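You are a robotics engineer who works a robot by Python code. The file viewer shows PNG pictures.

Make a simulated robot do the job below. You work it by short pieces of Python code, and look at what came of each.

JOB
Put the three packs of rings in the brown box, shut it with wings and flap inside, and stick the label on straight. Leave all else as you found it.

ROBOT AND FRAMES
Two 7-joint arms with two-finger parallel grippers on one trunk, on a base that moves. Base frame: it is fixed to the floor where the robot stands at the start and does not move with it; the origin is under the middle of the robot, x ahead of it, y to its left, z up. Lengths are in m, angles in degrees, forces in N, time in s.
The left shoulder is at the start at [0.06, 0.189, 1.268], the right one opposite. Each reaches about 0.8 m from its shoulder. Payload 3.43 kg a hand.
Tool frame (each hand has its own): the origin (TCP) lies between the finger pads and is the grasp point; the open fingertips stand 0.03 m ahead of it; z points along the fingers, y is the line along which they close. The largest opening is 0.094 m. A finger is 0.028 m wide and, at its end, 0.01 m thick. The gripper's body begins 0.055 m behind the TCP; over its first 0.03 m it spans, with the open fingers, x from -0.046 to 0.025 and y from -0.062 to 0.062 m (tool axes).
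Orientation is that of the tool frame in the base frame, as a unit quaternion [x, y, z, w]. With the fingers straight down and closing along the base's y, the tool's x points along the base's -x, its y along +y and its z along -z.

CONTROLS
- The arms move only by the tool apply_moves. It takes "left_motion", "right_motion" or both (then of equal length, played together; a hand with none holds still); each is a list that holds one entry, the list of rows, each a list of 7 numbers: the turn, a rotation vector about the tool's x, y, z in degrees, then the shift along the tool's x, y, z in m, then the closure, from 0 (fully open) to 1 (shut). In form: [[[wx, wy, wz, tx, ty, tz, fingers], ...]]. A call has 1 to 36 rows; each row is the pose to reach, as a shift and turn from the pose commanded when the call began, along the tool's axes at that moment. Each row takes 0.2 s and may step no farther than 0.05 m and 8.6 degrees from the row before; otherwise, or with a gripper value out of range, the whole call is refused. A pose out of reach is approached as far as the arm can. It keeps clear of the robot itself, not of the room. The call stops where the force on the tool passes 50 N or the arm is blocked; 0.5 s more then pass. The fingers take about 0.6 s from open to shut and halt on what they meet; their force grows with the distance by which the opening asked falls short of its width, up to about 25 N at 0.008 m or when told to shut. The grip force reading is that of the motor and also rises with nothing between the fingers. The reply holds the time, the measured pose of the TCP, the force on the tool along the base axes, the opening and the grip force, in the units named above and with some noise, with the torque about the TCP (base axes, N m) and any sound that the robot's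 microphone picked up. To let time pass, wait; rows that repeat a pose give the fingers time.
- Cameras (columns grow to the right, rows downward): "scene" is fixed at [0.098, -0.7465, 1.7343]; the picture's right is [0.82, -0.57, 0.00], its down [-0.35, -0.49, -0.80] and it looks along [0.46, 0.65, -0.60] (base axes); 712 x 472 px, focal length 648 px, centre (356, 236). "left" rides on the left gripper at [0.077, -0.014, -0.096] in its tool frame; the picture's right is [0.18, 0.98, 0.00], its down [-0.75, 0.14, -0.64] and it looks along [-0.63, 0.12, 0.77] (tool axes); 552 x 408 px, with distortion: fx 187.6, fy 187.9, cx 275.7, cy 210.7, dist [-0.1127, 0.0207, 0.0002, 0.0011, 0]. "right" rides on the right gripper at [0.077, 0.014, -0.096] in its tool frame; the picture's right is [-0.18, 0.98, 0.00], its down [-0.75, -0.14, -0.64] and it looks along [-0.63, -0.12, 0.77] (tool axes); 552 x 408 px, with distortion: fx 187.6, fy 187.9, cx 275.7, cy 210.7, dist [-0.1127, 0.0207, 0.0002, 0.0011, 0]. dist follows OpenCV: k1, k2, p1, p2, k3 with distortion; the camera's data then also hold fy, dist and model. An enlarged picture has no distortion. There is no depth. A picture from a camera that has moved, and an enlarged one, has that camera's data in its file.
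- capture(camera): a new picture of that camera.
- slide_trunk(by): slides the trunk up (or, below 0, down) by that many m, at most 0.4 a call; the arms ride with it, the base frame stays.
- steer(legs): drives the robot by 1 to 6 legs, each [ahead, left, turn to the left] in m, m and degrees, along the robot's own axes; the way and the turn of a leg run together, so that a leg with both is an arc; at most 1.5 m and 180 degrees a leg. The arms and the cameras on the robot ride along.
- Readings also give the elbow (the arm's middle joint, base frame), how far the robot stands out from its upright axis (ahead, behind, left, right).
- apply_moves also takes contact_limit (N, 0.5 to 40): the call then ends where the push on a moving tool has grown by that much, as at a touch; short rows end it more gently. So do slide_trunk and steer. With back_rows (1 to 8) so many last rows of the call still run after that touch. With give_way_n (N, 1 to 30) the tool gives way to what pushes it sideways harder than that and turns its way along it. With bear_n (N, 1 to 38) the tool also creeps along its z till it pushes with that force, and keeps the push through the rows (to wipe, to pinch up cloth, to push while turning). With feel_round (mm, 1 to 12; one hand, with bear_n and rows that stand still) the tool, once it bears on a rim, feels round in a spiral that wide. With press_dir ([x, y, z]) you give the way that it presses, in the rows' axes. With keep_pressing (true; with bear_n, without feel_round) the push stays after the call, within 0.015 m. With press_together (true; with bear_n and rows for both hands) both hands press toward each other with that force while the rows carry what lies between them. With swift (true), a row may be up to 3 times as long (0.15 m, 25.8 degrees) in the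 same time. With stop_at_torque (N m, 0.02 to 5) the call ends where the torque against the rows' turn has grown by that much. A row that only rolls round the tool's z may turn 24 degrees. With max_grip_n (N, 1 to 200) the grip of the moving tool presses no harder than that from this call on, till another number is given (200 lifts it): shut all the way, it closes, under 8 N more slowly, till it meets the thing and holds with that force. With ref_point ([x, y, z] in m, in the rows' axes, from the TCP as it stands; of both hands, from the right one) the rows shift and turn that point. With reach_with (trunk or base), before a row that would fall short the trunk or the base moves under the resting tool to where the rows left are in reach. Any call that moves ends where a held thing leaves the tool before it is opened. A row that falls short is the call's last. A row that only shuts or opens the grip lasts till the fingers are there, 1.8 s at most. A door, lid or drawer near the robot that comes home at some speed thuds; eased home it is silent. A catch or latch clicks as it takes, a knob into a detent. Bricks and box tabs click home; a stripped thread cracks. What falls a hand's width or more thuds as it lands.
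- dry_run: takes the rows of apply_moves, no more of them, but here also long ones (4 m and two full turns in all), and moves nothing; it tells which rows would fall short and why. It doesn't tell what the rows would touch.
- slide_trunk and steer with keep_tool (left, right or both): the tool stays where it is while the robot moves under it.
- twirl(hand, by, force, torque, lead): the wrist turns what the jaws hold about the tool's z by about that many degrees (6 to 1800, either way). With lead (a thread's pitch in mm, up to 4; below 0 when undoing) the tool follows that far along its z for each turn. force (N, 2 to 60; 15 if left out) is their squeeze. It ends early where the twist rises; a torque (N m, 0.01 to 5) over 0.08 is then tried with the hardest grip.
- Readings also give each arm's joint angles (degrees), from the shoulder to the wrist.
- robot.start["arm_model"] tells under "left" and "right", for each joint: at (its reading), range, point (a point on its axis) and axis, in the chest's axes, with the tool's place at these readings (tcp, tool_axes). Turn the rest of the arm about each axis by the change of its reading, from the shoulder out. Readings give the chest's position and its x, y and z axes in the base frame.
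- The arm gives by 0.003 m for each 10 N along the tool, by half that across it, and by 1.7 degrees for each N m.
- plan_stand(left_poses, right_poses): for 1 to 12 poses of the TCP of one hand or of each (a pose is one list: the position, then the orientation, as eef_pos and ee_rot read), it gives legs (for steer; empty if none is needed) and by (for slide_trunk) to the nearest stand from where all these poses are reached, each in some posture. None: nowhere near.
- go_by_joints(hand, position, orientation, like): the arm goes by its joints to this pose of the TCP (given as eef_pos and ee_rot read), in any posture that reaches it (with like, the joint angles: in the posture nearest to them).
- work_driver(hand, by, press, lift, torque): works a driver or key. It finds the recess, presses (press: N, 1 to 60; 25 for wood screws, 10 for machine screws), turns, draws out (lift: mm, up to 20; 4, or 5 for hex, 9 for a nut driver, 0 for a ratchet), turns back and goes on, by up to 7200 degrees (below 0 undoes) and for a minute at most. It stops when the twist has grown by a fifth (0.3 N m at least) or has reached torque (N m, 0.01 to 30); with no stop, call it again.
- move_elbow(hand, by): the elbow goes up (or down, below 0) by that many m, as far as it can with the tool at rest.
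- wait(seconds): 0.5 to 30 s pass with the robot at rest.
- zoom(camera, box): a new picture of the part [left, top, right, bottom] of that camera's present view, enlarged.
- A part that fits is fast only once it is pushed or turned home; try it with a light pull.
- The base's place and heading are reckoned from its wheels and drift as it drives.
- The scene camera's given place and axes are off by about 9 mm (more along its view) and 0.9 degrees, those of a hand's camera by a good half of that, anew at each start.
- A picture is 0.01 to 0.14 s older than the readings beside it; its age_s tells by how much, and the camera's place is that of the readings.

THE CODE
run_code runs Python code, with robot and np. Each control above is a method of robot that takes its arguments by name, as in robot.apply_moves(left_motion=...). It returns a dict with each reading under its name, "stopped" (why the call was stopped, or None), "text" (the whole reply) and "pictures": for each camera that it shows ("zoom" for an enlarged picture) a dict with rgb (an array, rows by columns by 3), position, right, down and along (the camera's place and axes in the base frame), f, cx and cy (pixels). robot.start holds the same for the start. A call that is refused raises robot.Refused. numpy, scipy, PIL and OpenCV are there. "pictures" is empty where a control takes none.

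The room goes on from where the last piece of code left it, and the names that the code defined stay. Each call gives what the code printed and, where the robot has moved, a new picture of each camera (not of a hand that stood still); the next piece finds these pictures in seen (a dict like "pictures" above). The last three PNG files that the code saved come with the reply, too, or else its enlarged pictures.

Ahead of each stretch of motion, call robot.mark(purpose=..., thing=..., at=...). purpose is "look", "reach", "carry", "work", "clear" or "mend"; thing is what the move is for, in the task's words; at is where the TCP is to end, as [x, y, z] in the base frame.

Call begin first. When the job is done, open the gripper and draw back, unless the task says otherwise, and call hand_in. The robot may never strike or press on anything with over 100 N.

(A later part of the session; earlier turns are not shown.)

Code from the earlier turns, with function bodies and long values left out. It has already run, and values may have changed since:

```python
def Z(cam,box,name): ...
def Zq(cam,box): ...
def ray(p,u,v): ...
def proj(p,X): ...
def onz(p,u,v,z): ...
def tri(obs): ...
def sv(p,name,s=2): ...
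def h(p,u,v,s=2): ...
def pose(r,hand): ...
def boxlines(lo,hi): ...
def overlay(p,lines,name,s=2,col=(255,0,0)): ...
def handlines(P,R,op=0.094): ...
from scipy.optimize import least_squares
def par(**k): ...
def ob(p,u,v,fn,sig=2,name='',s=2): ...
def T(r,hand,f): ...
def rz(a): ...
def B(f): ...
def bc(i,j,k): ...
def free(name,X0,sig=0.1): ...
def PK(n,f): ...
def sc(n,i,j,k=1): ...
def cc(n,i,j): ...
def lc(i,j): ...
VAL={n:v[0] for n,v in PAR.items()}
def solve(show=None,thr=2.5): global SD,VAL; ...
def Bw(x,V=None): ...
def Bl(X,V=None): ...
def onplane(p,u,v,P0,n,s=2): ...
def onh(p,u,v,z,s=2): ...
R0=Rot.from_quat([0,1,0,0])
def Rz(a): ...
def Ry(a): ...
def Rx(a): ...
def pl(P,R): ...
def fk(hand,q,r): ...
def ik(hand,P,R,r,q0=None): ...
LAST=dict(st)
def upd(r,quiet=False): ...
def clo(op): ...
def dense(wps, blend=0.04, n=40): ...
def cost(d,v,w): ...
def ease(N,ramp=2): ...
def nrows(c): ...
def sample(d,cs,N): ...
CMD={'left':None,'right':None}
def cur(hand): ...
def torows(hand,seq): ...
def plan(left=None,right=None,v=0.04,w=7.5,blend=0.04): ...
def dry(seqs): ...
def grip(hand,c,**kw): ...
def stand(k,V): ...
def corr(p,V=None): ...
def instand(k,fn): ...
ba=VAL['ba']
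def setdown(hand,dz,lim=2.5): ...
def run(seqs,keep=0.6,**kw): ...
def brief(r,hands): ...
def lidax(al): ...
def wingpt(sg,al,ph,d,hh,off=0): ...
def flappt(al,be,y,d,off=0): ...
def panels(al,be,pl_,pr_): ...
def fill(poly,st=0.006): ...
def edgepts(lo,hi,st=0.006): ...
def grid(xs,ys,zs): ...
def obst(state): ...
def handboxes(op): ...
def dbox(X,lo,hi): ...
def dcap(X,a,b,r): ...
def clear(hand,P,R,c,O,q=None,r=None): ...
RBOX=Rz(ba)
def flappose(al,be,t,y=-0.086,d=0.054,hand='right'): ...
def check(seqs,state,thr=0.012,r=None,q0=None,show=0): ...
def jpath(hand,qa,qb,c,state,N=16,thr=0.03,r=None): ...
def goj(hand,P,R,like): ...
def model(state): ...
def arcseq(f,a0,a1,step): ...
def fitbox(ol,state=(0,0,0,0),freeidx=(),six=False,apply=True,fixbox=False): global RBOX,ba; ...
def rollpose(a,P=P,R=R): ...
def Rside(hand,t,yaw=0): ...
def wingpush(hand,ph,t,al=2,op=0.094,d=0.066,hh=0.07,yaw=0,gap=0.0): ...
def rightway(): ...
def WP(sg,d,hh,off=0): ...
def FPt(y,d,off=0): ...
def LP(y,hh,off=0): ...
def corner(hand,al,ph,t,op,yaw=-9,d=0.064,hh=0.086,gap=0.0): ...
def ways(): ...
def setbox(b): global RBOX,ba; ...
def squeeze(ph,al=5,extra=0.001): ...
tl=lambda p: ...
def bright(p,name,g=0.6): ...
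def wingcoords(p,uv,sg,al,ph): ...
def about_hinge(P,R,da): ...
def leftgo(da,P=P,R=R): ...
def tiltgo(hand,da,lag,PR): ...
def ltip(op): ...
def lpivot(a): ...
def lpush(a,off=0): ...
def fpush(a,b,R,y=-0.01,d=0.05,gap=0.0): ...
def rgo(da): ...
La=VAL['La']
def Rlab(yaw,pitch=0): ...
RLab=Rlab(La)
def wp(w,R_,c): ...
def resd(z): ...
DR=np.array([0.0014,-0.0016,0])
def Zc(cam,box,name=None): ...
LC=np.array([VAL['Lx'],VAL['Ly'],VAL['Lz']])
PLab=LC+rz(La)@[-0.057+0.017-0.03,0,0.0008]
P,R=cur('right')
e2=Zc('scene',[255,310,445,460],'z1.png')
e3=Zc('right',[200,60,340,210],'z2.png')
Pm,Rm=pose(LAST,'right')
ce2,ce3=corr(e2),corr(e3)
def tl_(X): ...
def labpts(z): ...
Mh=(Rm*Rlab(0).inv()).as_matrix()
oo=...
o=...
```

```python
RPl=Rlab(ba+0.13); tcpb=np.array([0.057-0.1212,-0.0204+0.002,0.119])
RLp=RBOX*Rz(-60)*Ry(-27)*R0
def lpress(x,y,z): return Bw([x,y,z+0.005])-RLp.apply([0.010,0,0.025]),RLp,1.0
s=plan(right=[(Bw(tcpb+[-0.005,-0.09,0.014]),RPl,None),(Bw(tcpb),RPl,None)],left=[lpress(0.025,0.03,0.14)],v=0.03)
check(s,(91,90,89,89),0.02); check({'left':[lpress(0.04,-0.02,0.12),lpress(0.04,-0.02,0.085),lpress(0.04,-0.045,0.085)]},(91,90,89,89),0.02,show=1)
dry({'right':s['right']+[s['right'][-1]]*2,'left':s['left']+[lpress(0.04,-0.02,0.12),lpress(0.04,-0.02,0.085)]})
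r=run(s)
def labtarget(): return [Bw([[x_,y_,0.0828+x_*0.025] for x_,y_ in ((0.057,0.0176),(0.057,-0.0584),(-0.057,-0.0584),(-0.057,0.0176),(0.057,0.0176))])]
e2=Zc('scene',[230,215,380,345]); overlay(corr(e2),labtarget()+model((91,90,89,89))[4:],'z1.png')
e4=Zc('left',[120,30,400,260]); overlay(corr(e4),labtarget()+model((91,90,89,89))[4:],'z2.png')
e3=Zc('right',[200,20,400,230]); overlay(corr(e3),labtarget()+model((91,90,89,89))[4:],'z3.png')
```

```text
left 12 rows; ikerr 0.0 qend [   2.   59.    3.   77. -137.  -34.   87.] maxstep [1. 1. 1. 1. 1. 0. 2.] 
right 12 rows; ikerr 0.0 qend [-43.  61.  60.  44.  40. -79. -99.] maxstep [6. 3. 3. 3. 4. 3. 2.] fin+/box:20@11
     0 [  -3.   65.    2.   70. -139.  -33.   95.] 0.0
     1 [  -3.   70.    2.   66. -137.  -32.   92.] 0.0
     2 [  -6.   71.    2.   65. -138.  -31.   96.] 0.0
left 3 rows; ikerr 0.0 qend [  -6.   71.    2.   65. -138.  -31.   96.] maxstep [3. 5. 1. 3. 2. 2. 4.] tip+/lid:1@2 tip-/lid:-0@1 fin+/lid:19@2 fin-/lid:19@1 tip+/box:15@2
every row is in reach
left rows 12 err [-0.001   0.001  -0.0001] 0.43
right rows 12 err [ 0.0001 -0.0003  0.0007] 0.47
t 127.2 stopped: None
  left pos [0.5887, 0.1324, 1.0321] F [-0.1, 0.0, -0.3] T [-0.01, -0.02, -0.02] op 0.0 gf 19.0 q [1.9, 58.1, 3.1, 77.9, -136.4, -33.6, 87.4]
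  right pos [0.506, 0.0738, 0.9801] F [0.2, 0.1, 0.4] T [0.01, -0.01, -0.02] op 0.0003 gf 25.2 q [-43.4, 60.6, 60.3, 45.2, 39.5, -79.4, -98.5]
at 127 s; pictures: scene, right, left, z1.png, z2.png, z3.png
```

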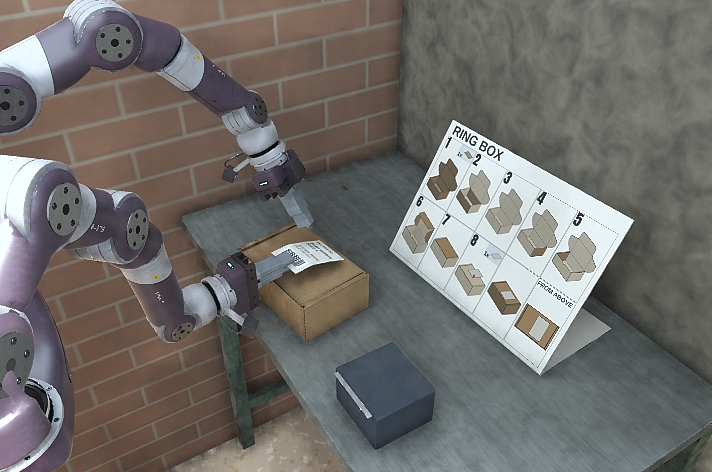

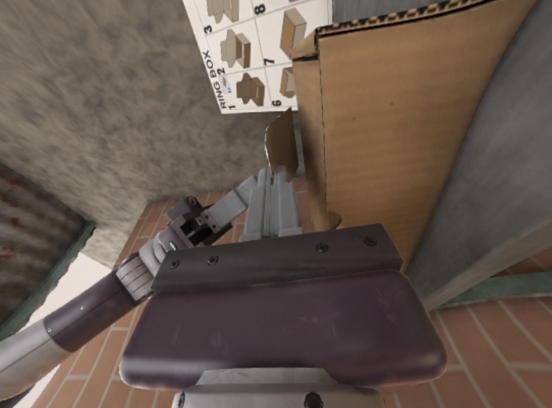

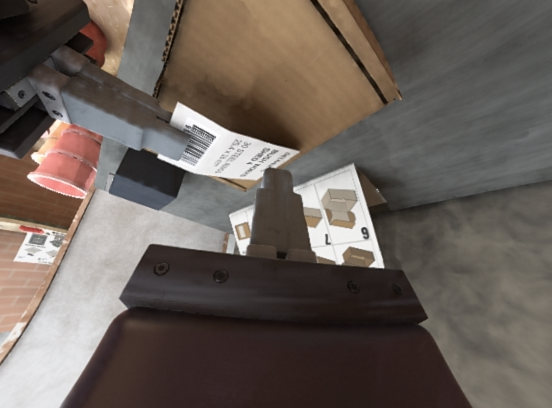

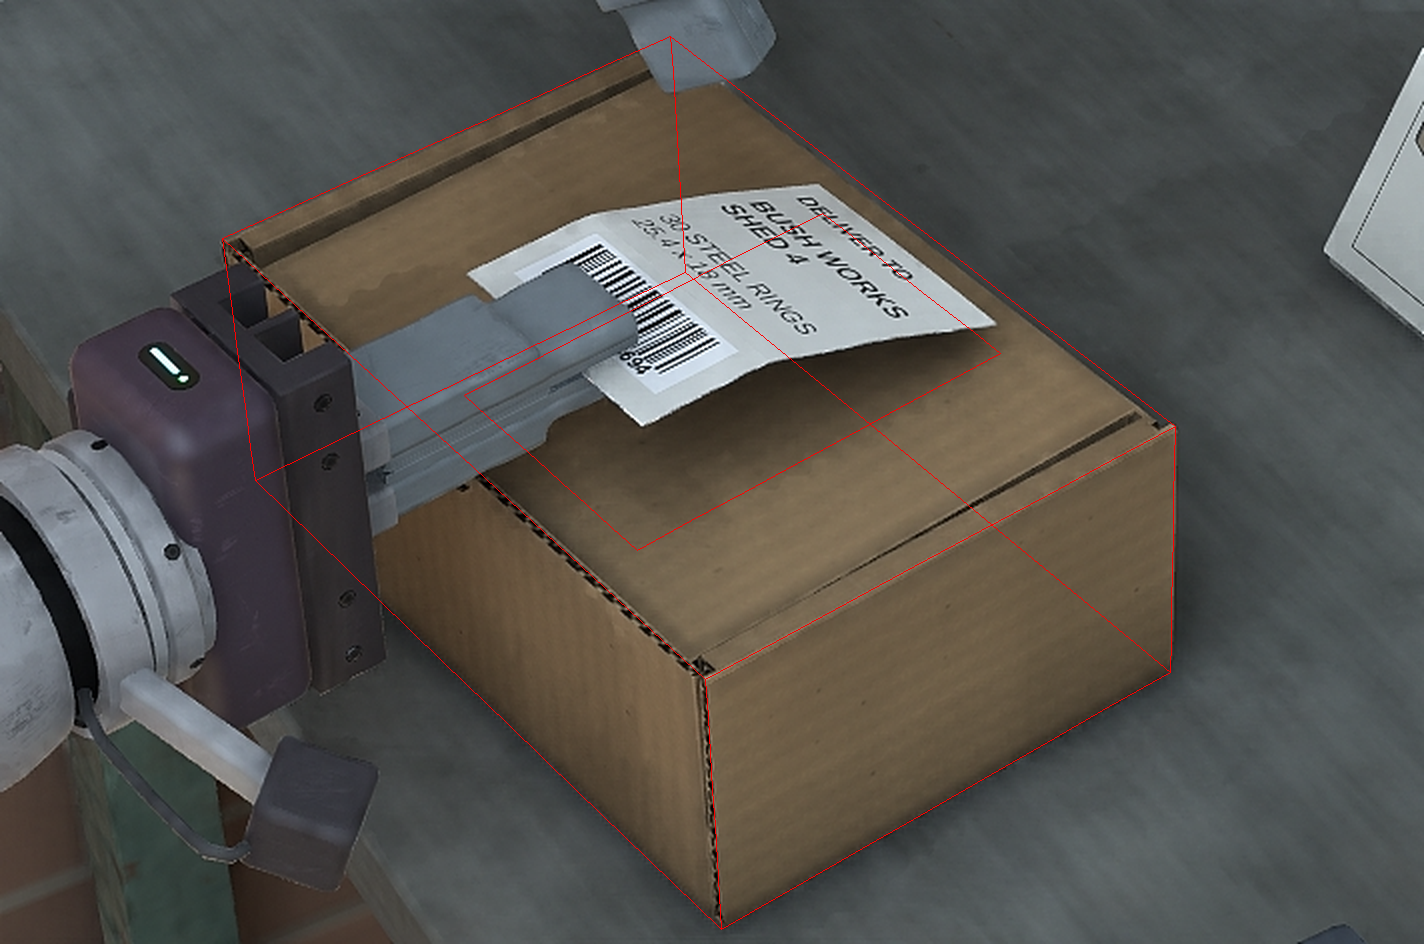

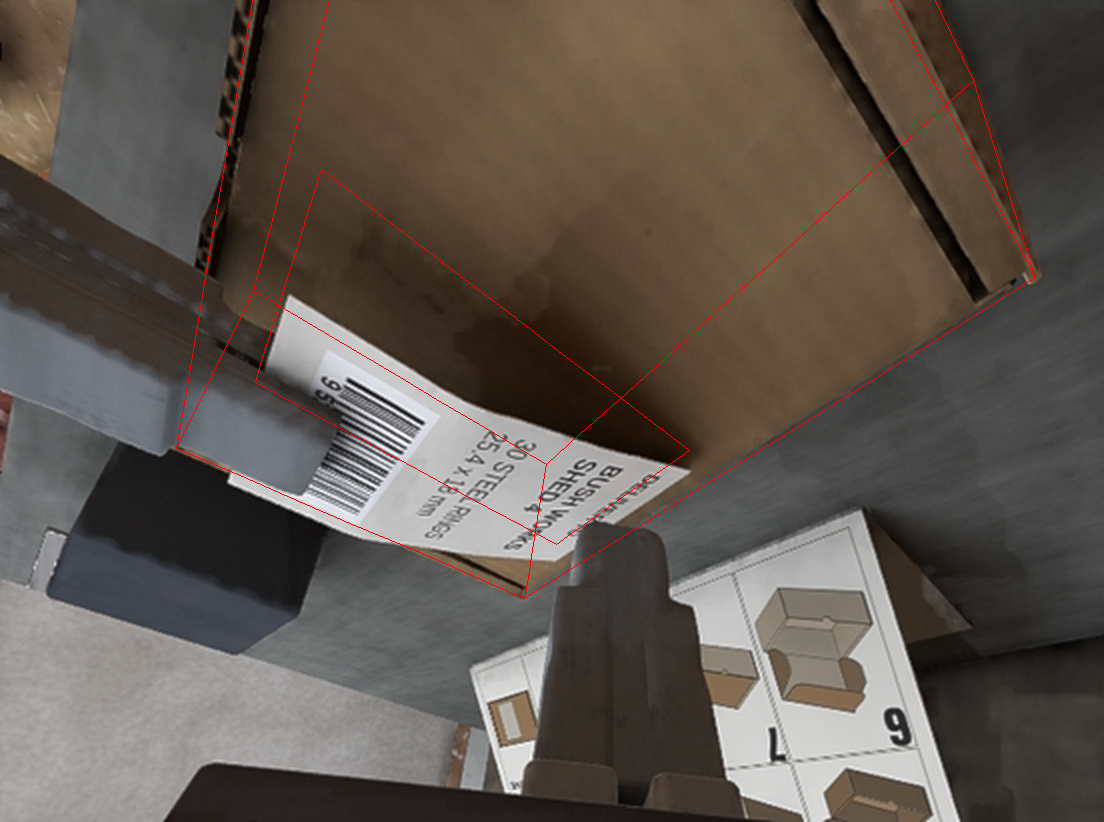

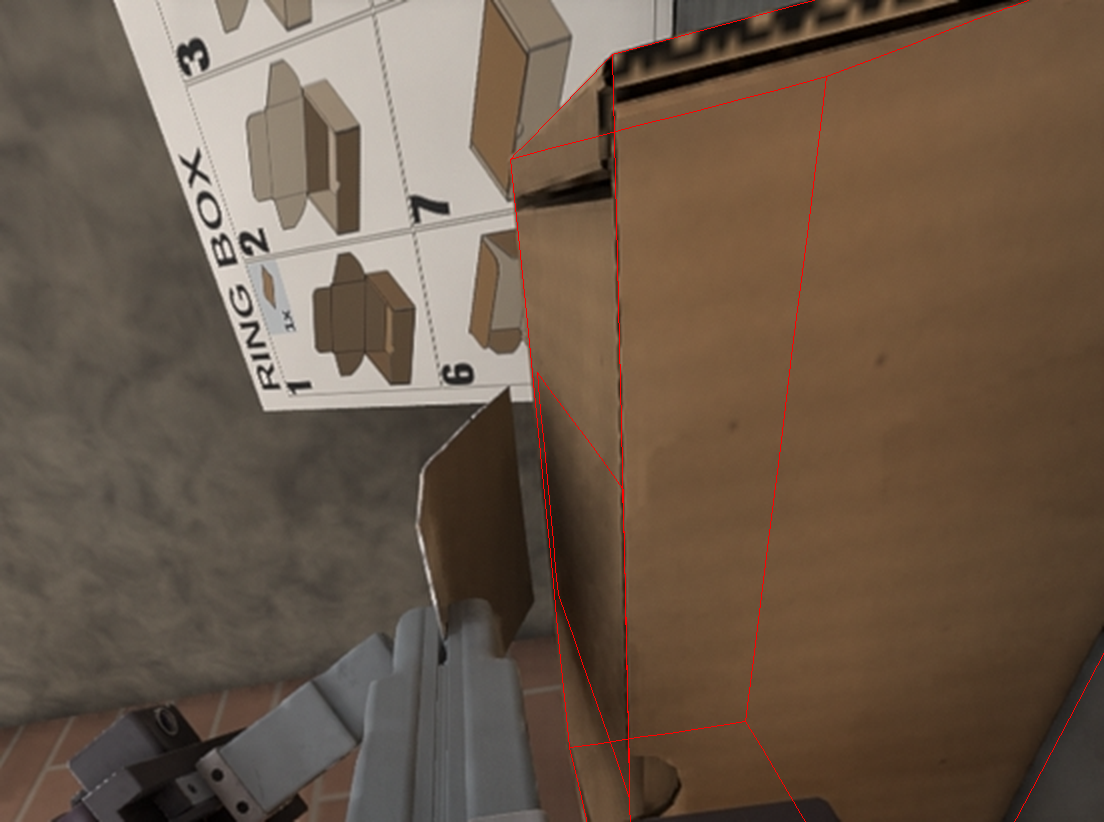

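```python
ce2,ce3,ce4=corr(e2),corr(e3),corr(e4)
oo=[(ce2,(466,273),(0,1)),(ce2,(643,426),(0,-1)),(ce2,(820,184),(3,1)),(ce2,(997,324),(3,-1)),(ce3,(510,386),(3,-1)),(ce3,(534,600),(3,1)),(ce3,(417,525),(0,-1)),
(ce4,(288,295),(0,1)),(ce4,(228,484),(0,-1)),(ce4,(691,469),(3,1)),(ce4,(554,561),(3,-1))]
for sub in (oo,oo[:4]):
    o=least_squares(lambda z:np.ravel([(proj(c,Bw(labpts(z)[k]))[0]+0.5)*2-0.5-uv for c,uv,k in sub]),[-0.052,-0.02,0.12,0,10,28],x_scale=[.001]*3+[1]*3)
    print(o.x,o.fun.round(1),labpts(o.x)[(3,1)],labpts(o.x)[(3,-1)])
print(Bl(LAST['right_eef_pos']),(pose(LAST,'right')[1]*Rlab(ba).inv()).as_rotvec(degrees=True))
```

```text
[-0.053  -0.0196  0.1186  0.2206 19.4183 19.4186] [-1.1  0.8 -1.6 -0.5 -2.4  0.7  0.2 -0.1 -1.2 -2.8  1.5  1.8 -0.8 -0.4  1.3  0.2  1.7 -0.7 -1.   1.6  1.2  0.3] [0.0566 0.0188 0.0933] [ 0.0569 -0.0572  0.0933]
[-0.0533 -0.0209  0.1197 -0.0923 10.5859 27.6062] [ 0.8  0.2 -0.8 -0.2 -0.9 -0.1  0.9  0.1] [0.0557 0.0169 0.0951] [ 0.0556 -0.0591  0.0951]
[-0.0642 -0.0187  0.1197] [ 0.4028 -0.0415  0.3721]
at 127 s; pictures: none, as the robot has not moved
```

```python
P,R=cur('right')
s=plan(right=[(P+RBOX.apply([0.0003,0,-0.0125]),R,None)],left=[lpress(0.039,-0.0204,0.108)],v=0.018)
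r=run(s)
P,R=cur('right')
robot.mark(purpose='work',thing='label',at=lpress(0.039,-0.0204,0.083)[0].tolist())
zs=[0.103,0.098,0.094,0.090,0.087,0.085,0.0835,0.082,0.0805,0.079]
s={'left':[lpress(0.039,-0.0204,z) for z in zs],'right':[(P-[0,0,0.003*min(1,(i+1)/5)],R,1.0) for i in range(len(zs))]}
r=run(s,contact_limit=6)
print('left tip',Bl(pose(r,'left')[0]+RLp.apply([0.010,0,0.025]))-[0,0,0.005])
e2=Zc('scene',[230,215,380,345]); overlay(corr(e2),labtarget(),'z1.png')
e3=Zc('right',[230,80,350,210],'z3.png')
```

```text
left rows 6 err [-0.0011 -0.0007 -0.002 ] 0.28
right rows 6 err [ 0.0012  0.0005 -0.0003] 0.28
t 129.0 stopped: None
  left pos [0.6065, 0.0815, 0.9982] F [-0.7, 0.2, -0.4] T [-0.01, -0.02, 0.0] op 0.0 gf 18.8 q [-3.8, 65.6, 1.9, 70.6, -137.1, -31.3, 93.1]
  right pos [0.5075, 0.0745, 0.9669] F [0.2, 0.3, -0.6] T [0.0, -0.03, 0.0] op 0.0003 gf 24.9 q [-43.3, 63.9, 58.9, 43.2, 39.5, -79.3, -98.5]
left rows 10 err [ 0.0012 -0.0015  0.0083] 0.32
right rows 10 err [0.0012 0.0025 0.0003] 0.09
t 130.9 stopped: stopped in row 7 (left hand): the force on the tool changed by as much as was asked; the commanded pose now lies on the row's line, as far along as the tool got
  left pos [0.6088, 0.0807, 0.9795] F [-0.2, 0.3, 2.5] T [0.01, -0.06, 0.05] op 0.0 gf 19.2 q [-3.6, 68.8, 2.1, 67.9, -136.3, -31.2, 91.7]
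  right pos [0.508, 0.0767, 0.9644] F [-1.8, 0.2, 1.2] T [-0.04, -0.12, -0.01] op 0.0003 gf 25.0 q [-43.3, 64.9, 58.4, 42.6, 39.5, -79.2, -98.7]
left tip [ 0.0401 -0.022   0.0873]
at 131 s; pictures: scene, right, left, z1.png, z3.png
```

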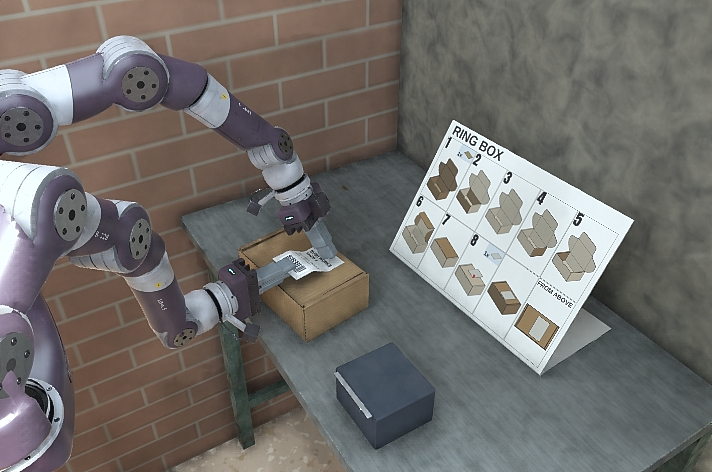

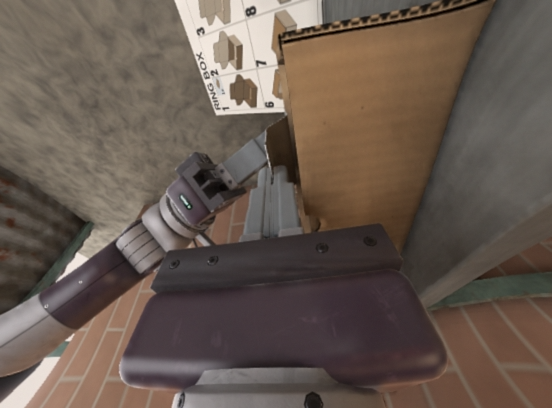

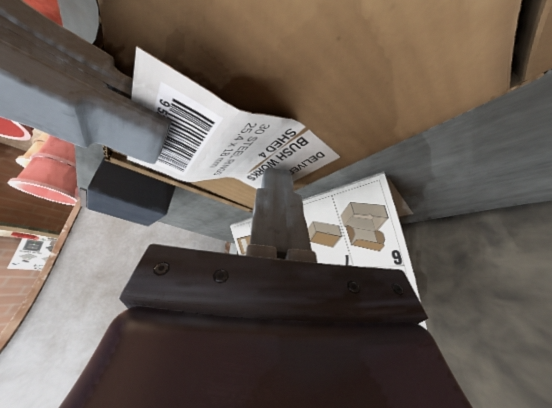

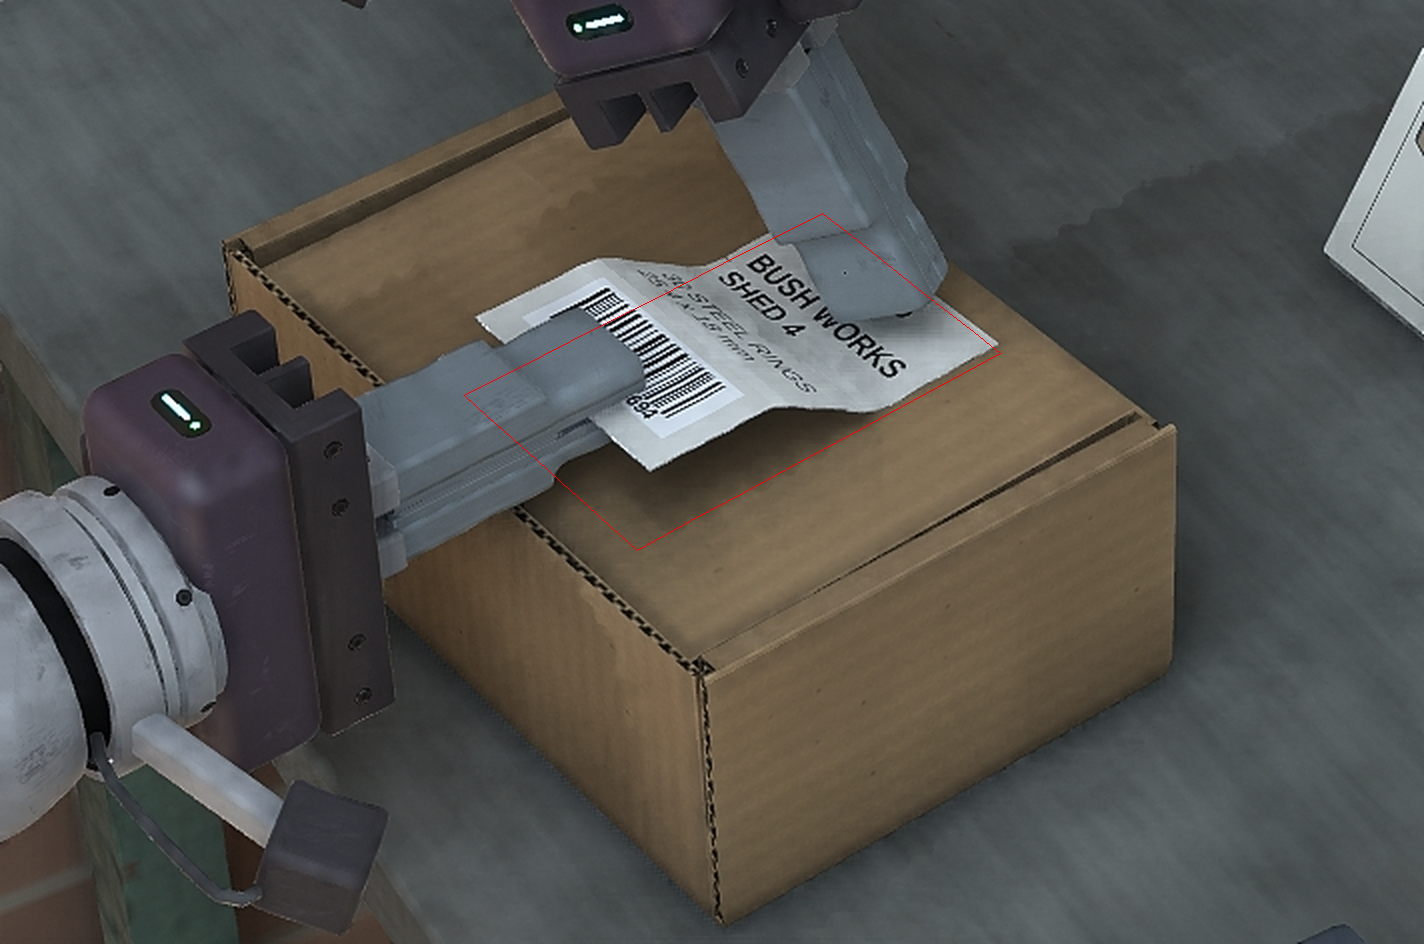

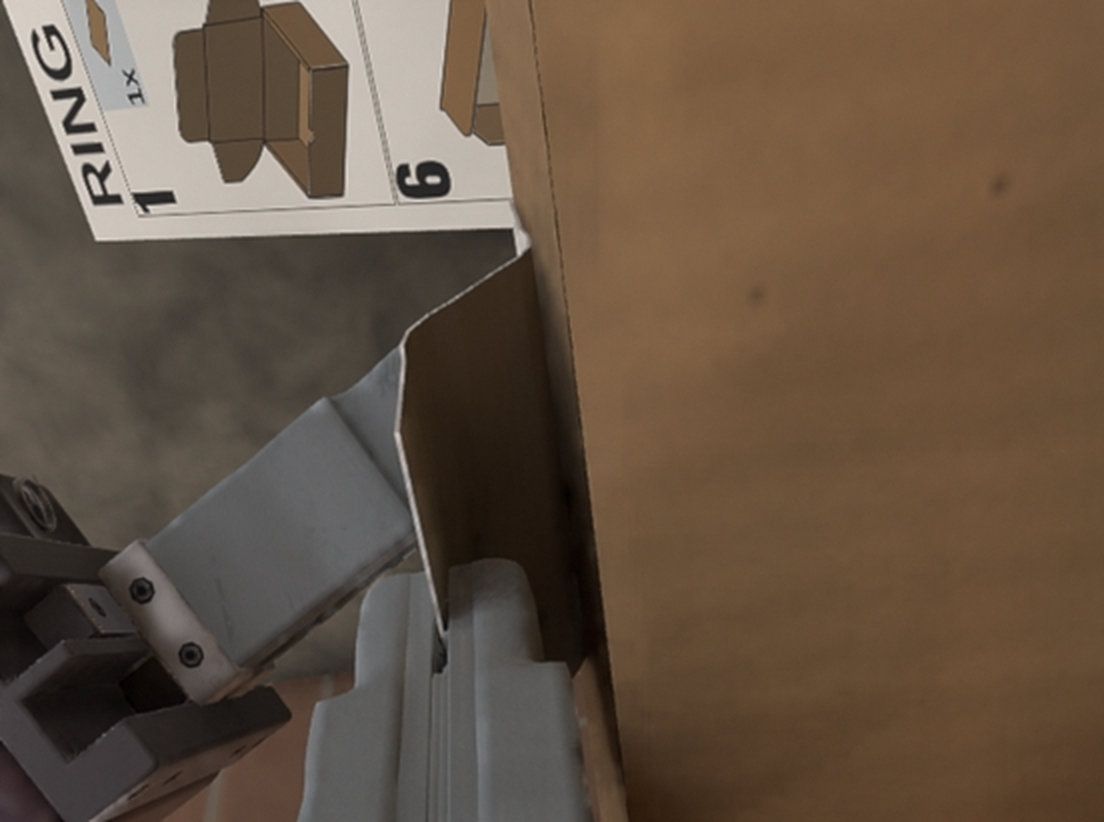

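```python
P,R=cur('right')
Pout=P+RBOX.apply([-0.075,-0.01,0.012])
robot.mark(purpose='clear',thing='label',at=Pout.tolist())
pre=[(P+[0,0,0.001],R,clo(0.008)),(P+[0,0,0.002],R,clo(0.008)),(P+RBOX.apply([-0.001,0,0.002]),R,clo(0.008))]
out=[(P+RBOX.apply([-d,-0.01*max(0,(d-0.03)/0.045),0.002+0.01*max(0,(d-0.03)/0.045)]),R,clo(0.008 if d<0.045 else 0.03)) for d in (0.006,0.014,0.024,0.036,0.05,0.063,0.071,0.075)]
r=run({'right':pre+out}); brief(r,['left'])
e2=Zc('scene',[230,215,380,345]); overlay(corr(e2),labtarget(),'z1.png')
e3=Zc('right',[230,60,350,190],'z3.png')
```

```text
right rows 11 err [-0.0009 -0.0036  0.0001] 0.41
t 133.8 stopped: None
  right pos [0.4331, 0.0572, 0.9765] F [0.3, -0.7, -0.3] T [0.01, -0.01, 0.0] op 0.0299 gf 0.1 q [-50.7, 53.9, 69.1, 53.5, 46.0, -87.4, -92.3]
t 133.8 stopped: None
  left pos [0.6088, 0.0806, 0.9796] F [0.6, 0.2, 0.5] T [0.0, -0.01, 0.05] op 0.0 gf 19.8 q [-3.6, 68.9, 2.1, 67.8, -136.4, -31.2, 91.7]
at 134 s; pictures: scene, right, z1.png, z3.png
```

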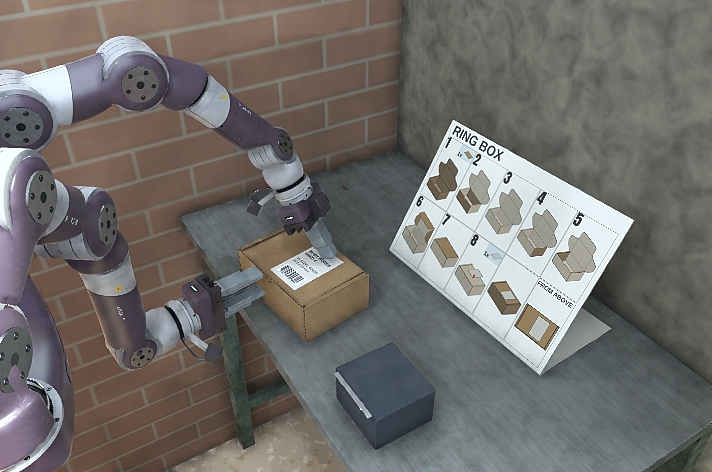

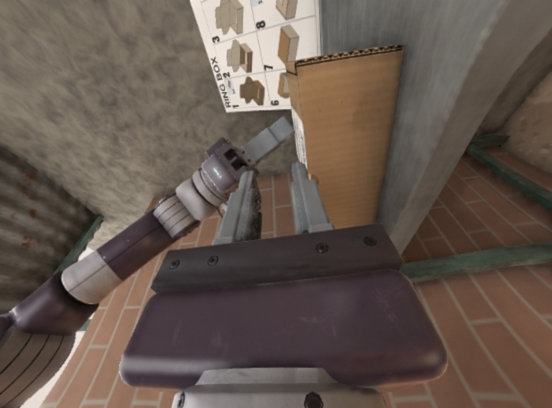

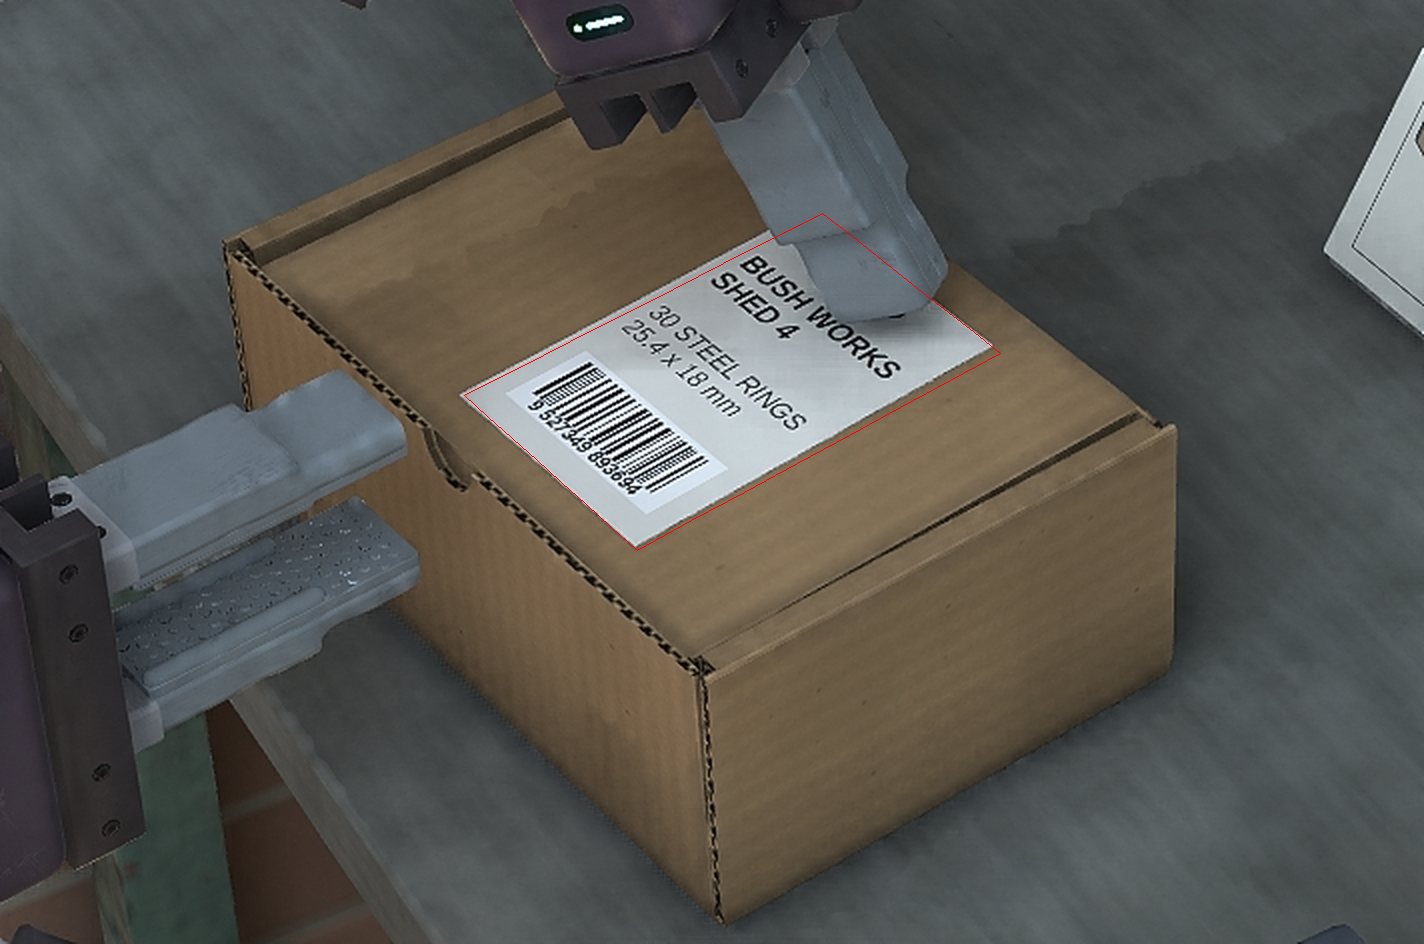

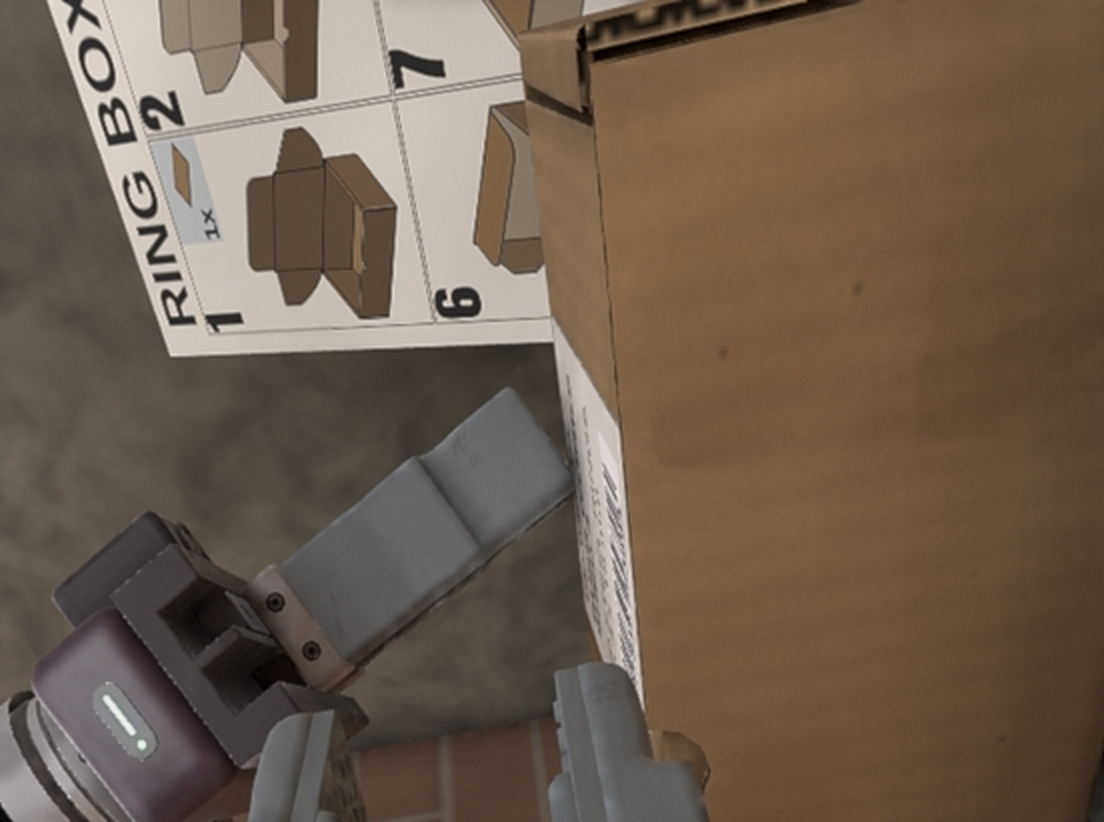

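```python
def bear(N=8,n=5):
    P,R=pose(LAST,'left'); d=R.inv().apply([0,0,-1])
    r=upd(robot.apply_moves(left_motion=[[[0,0,0,0,0,0,1.0]]*n],bear_n=N,press_dir=[float(v) for v in d]),True); CMD['left']=None
    brief(r,['left']); print('   tip',Bl(pose(r,'left')[0]+RLp.apply([0.010,0,0.025]))-[0,0,0.005]); return r
robot.mark(purpose='work',thing='label',at=lpress(0.039,-0.0204,0.085)[0].tolist())
r=bear()
e2=Zc('scene',[260,235,355,300]); overlay(corr(e2),labtarget(),'z1.png')
```

```text
t 134.9 stopped: None
  left pos [0.6088, 0.0807, 0.9794] F [-0.62, -0.87, 5.89] T [-0.01, 0.04, -0.02] op 0.0 gf 19.2 q [-3.5, 69.1, 2.1, 67.5, -136.1, -31.3, 91.4]
   tip [ 0.0401 -0.022   0.0872]
at 135 s; pictures: scene, z1.png
```

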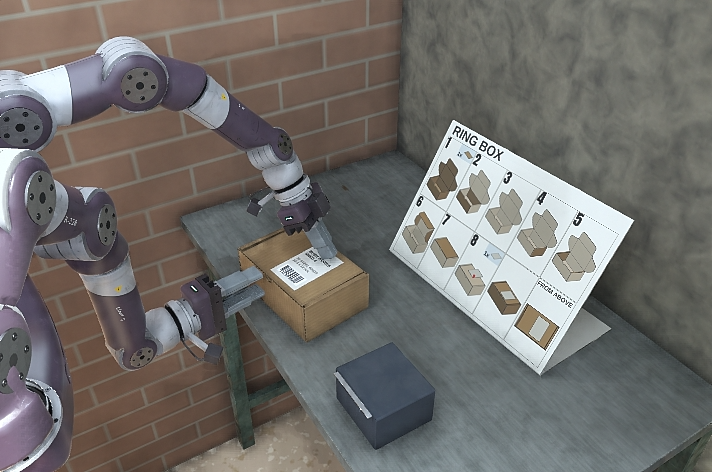

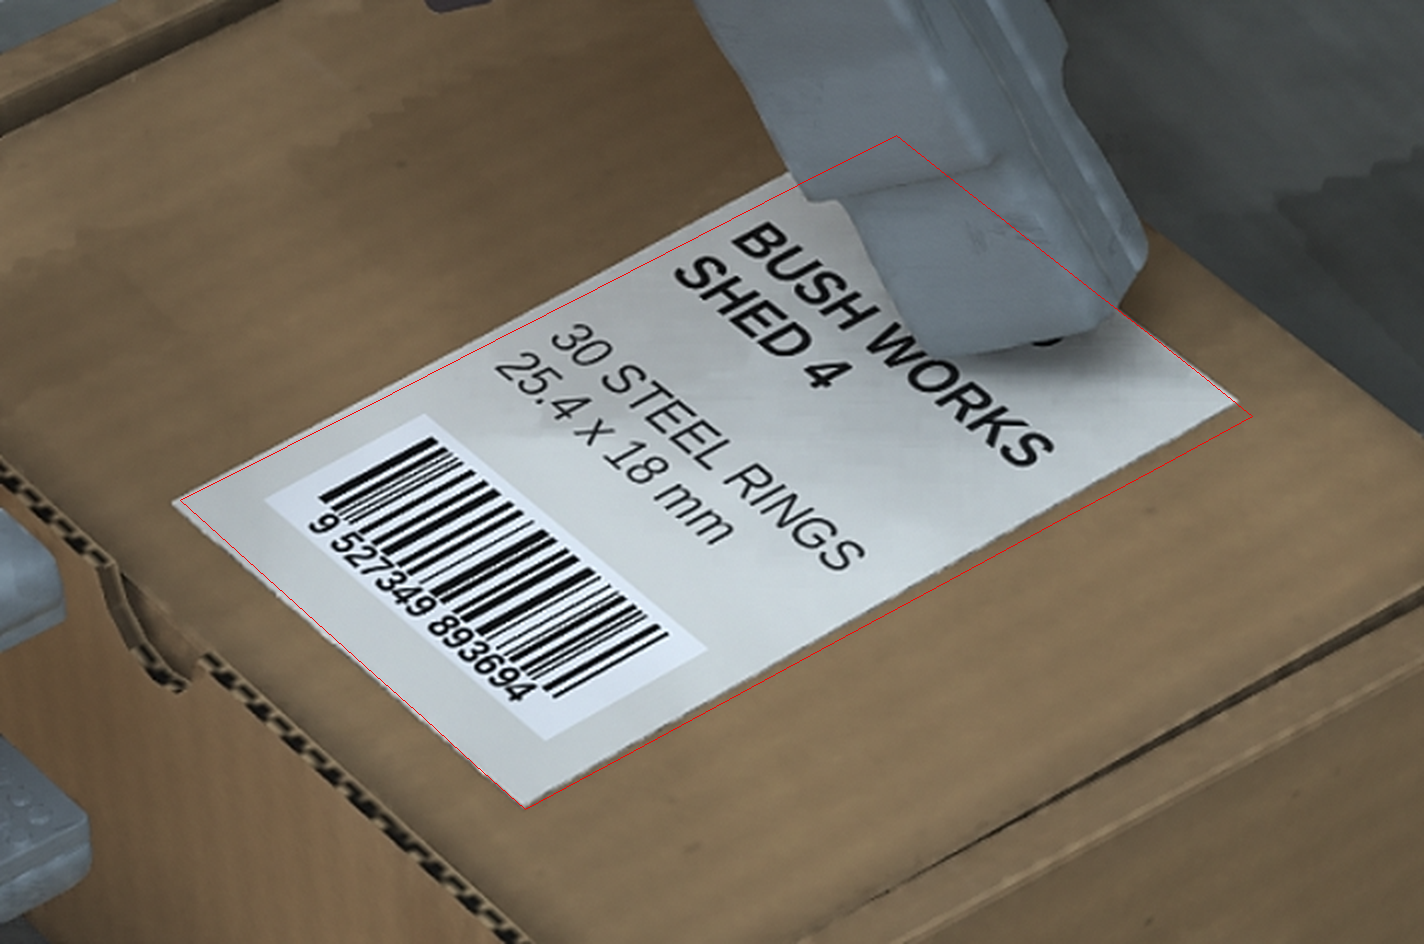

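```python
for x0,x1,z1 in ((0.04,0.0,0.0868),(0.0,-0.039,0.0858)):
    robot.mark(purpose='work',thing='label',at=lpress(x1,-0.019,z1)[0].tolist())
    s=plan(left=[lpress(x0-0.003,-0.02,0.101),lpress(x1+0.002,-0.019,0.099),lpress(x1,-0.019,z1)],v=0.014,blend=0.008)
    r=run(s)
    r=bear(9,5)
e2=Zc('scene',[230,215,380,345]); overlay(corr(e2),labtarget(),'z1.png')
```

```text
left rows 7 err [ 0.0003  0.0027 -0.0022] 0.15
t 136.6 stopped: None
  left pos [0.5689, 0.0833, 0.9768] F [-0.3, -0.4, 6.4] T [-0.03, -0.04, -0.04] op 0.0 gf 19.1 q [-4.0, 60.5, 8.7, 77.9, -124.8, -25.4, 79.5]
t 137.8 stopped: None
  left pos [0.5689, 0.0832, 0.9768] F [0.16, 0.26, 8.48] T [0.0, -0.02, 0.03] op 0.0 gf 19.2 q [-4.0, 60.4, 8.8, 78.0, -124.6, -25.2, 79.2]
   tip [ 0.0005 -0.0164  0.0846]
left rows 7 err [-0.0008 -0.0013 -0.0022] 0.25
t 139.6 stopped: None
  left pos [0.5289, 0.0762, 0.9758] F [0.9, -2.0, 5.0] T [-0.02, -0.04, -0.02] op 0.0 gf 19.2 q [-5.1, 52.2, 17.4, 84.5, -110.3, -21.8, 64.2]
t 140.9 stopped: None
  left pos [0.5289, 0.0762, 0.9757] F [-0.04, -1.17, 8.63] T [-0.03, -0.03, -0.01] op 0.0 gf 19.3 q [-5.0, 52.3, 17.4, 84.5, -110.3, -21.9, 64.1]
   tip [-0.0399 -0.0202  0.0835]
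at 141 s; pictures: scene, left, z1.png
```

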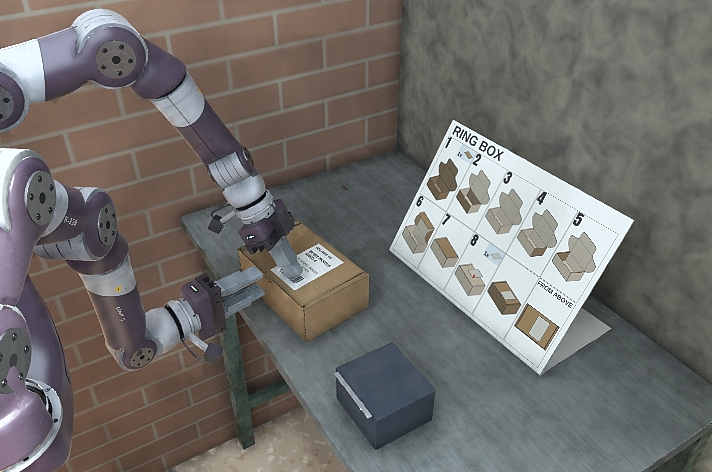

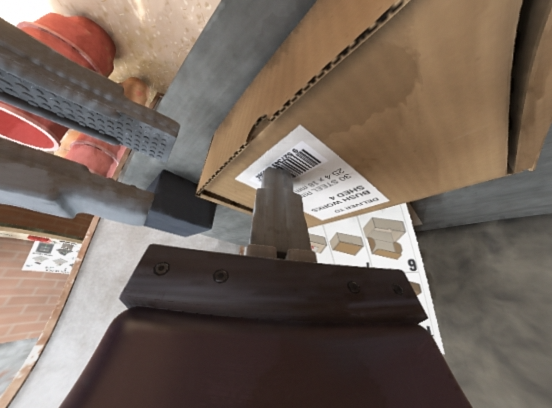

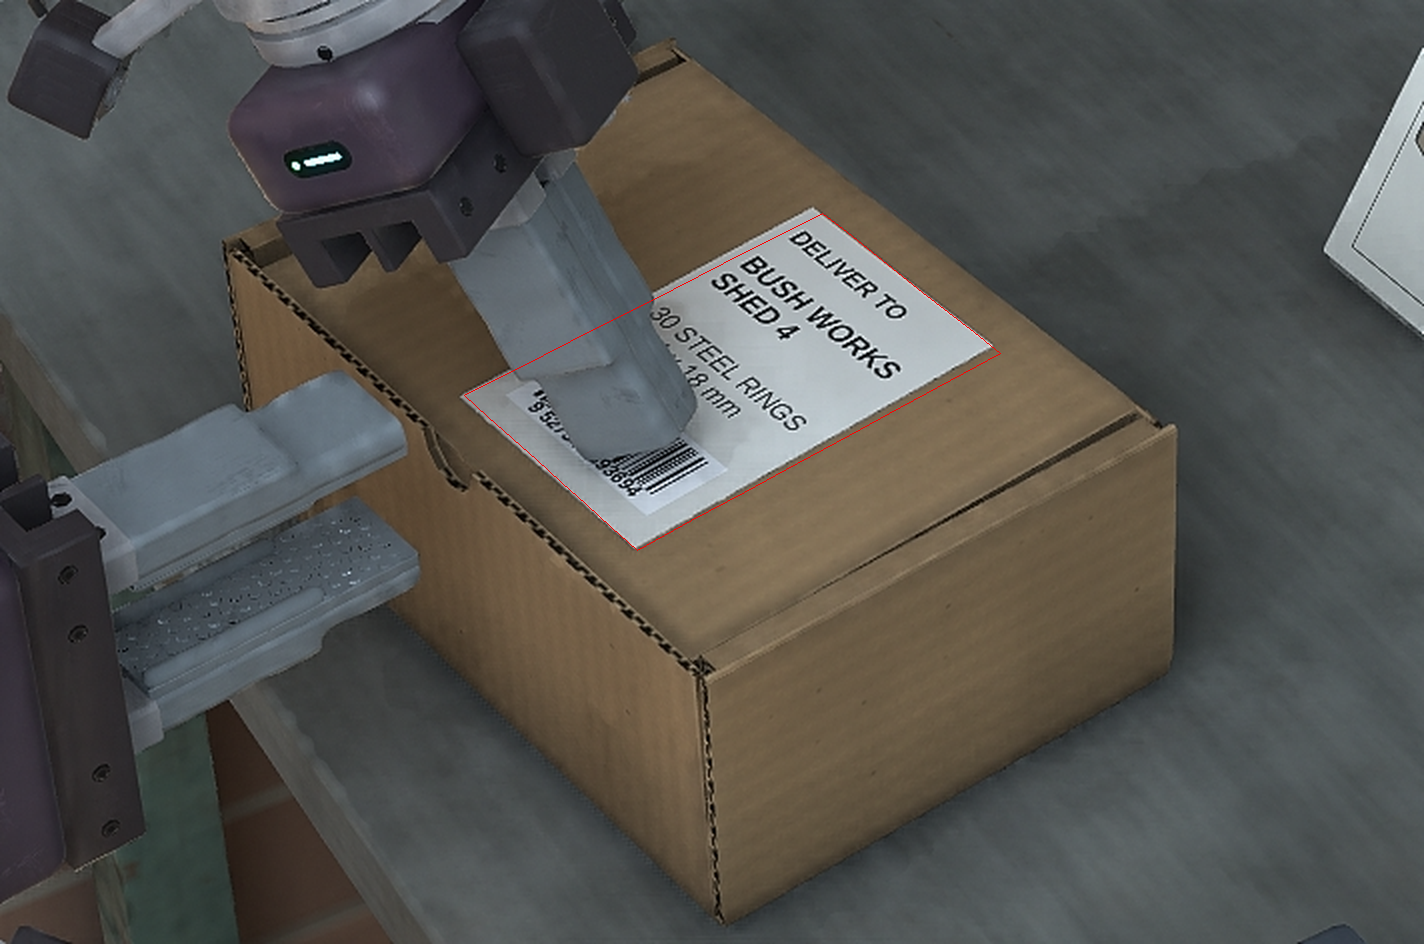

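```python
Pl,Rl=cur('left'); Pr,Rr=cur('right')
s=plan(left=[(Pl+[0,0.004,0.04],Rl,clo(0.01)),([0.48,0.19,1.08],Rl,0.0)],right=[([0.405,-0.025,1.01],Rr,0.0)],v=0.03,blend=0.025)
dry(s)
robot.mark(purpose='clear',thing='brown box with the label',at=[0.48,0.19,1.08])
r=run(s)
e2=Zc('scene',[230,215,380,345],'z1.png')
e4=Zc('left',[150,70,350,220],'z2.png')
```

```text
every row is in reach
left rows 8 err [-0.0003  0.001  -0.0044] 0.48
right rows 8 err [-0.0018 -0.0017 -0.0018] 0.15
t 143.0 stopped: None
  left pos [0.4797, 0.191, 1.0756] F [-0.4, -0.8, 0.6] T [0.03, 0.02, 0.0] op 0.094 gf 0.0 q [11.2, 33.9, 14.3, 102.5, -124.2, -30.1, 63.7]
  right pos [0.4032, -0.0267, 1.0082] F [0.8, -0.8, 0.3] T [-0.02, -0.01, 0.0] op 0.0934 gf 0.0 q [-42.7, 38.7, 81.0, 69.1, 38.5, -97.0, -84.4]
at 143 s; pictures: scene, right, left, z1.png, z2.png
```

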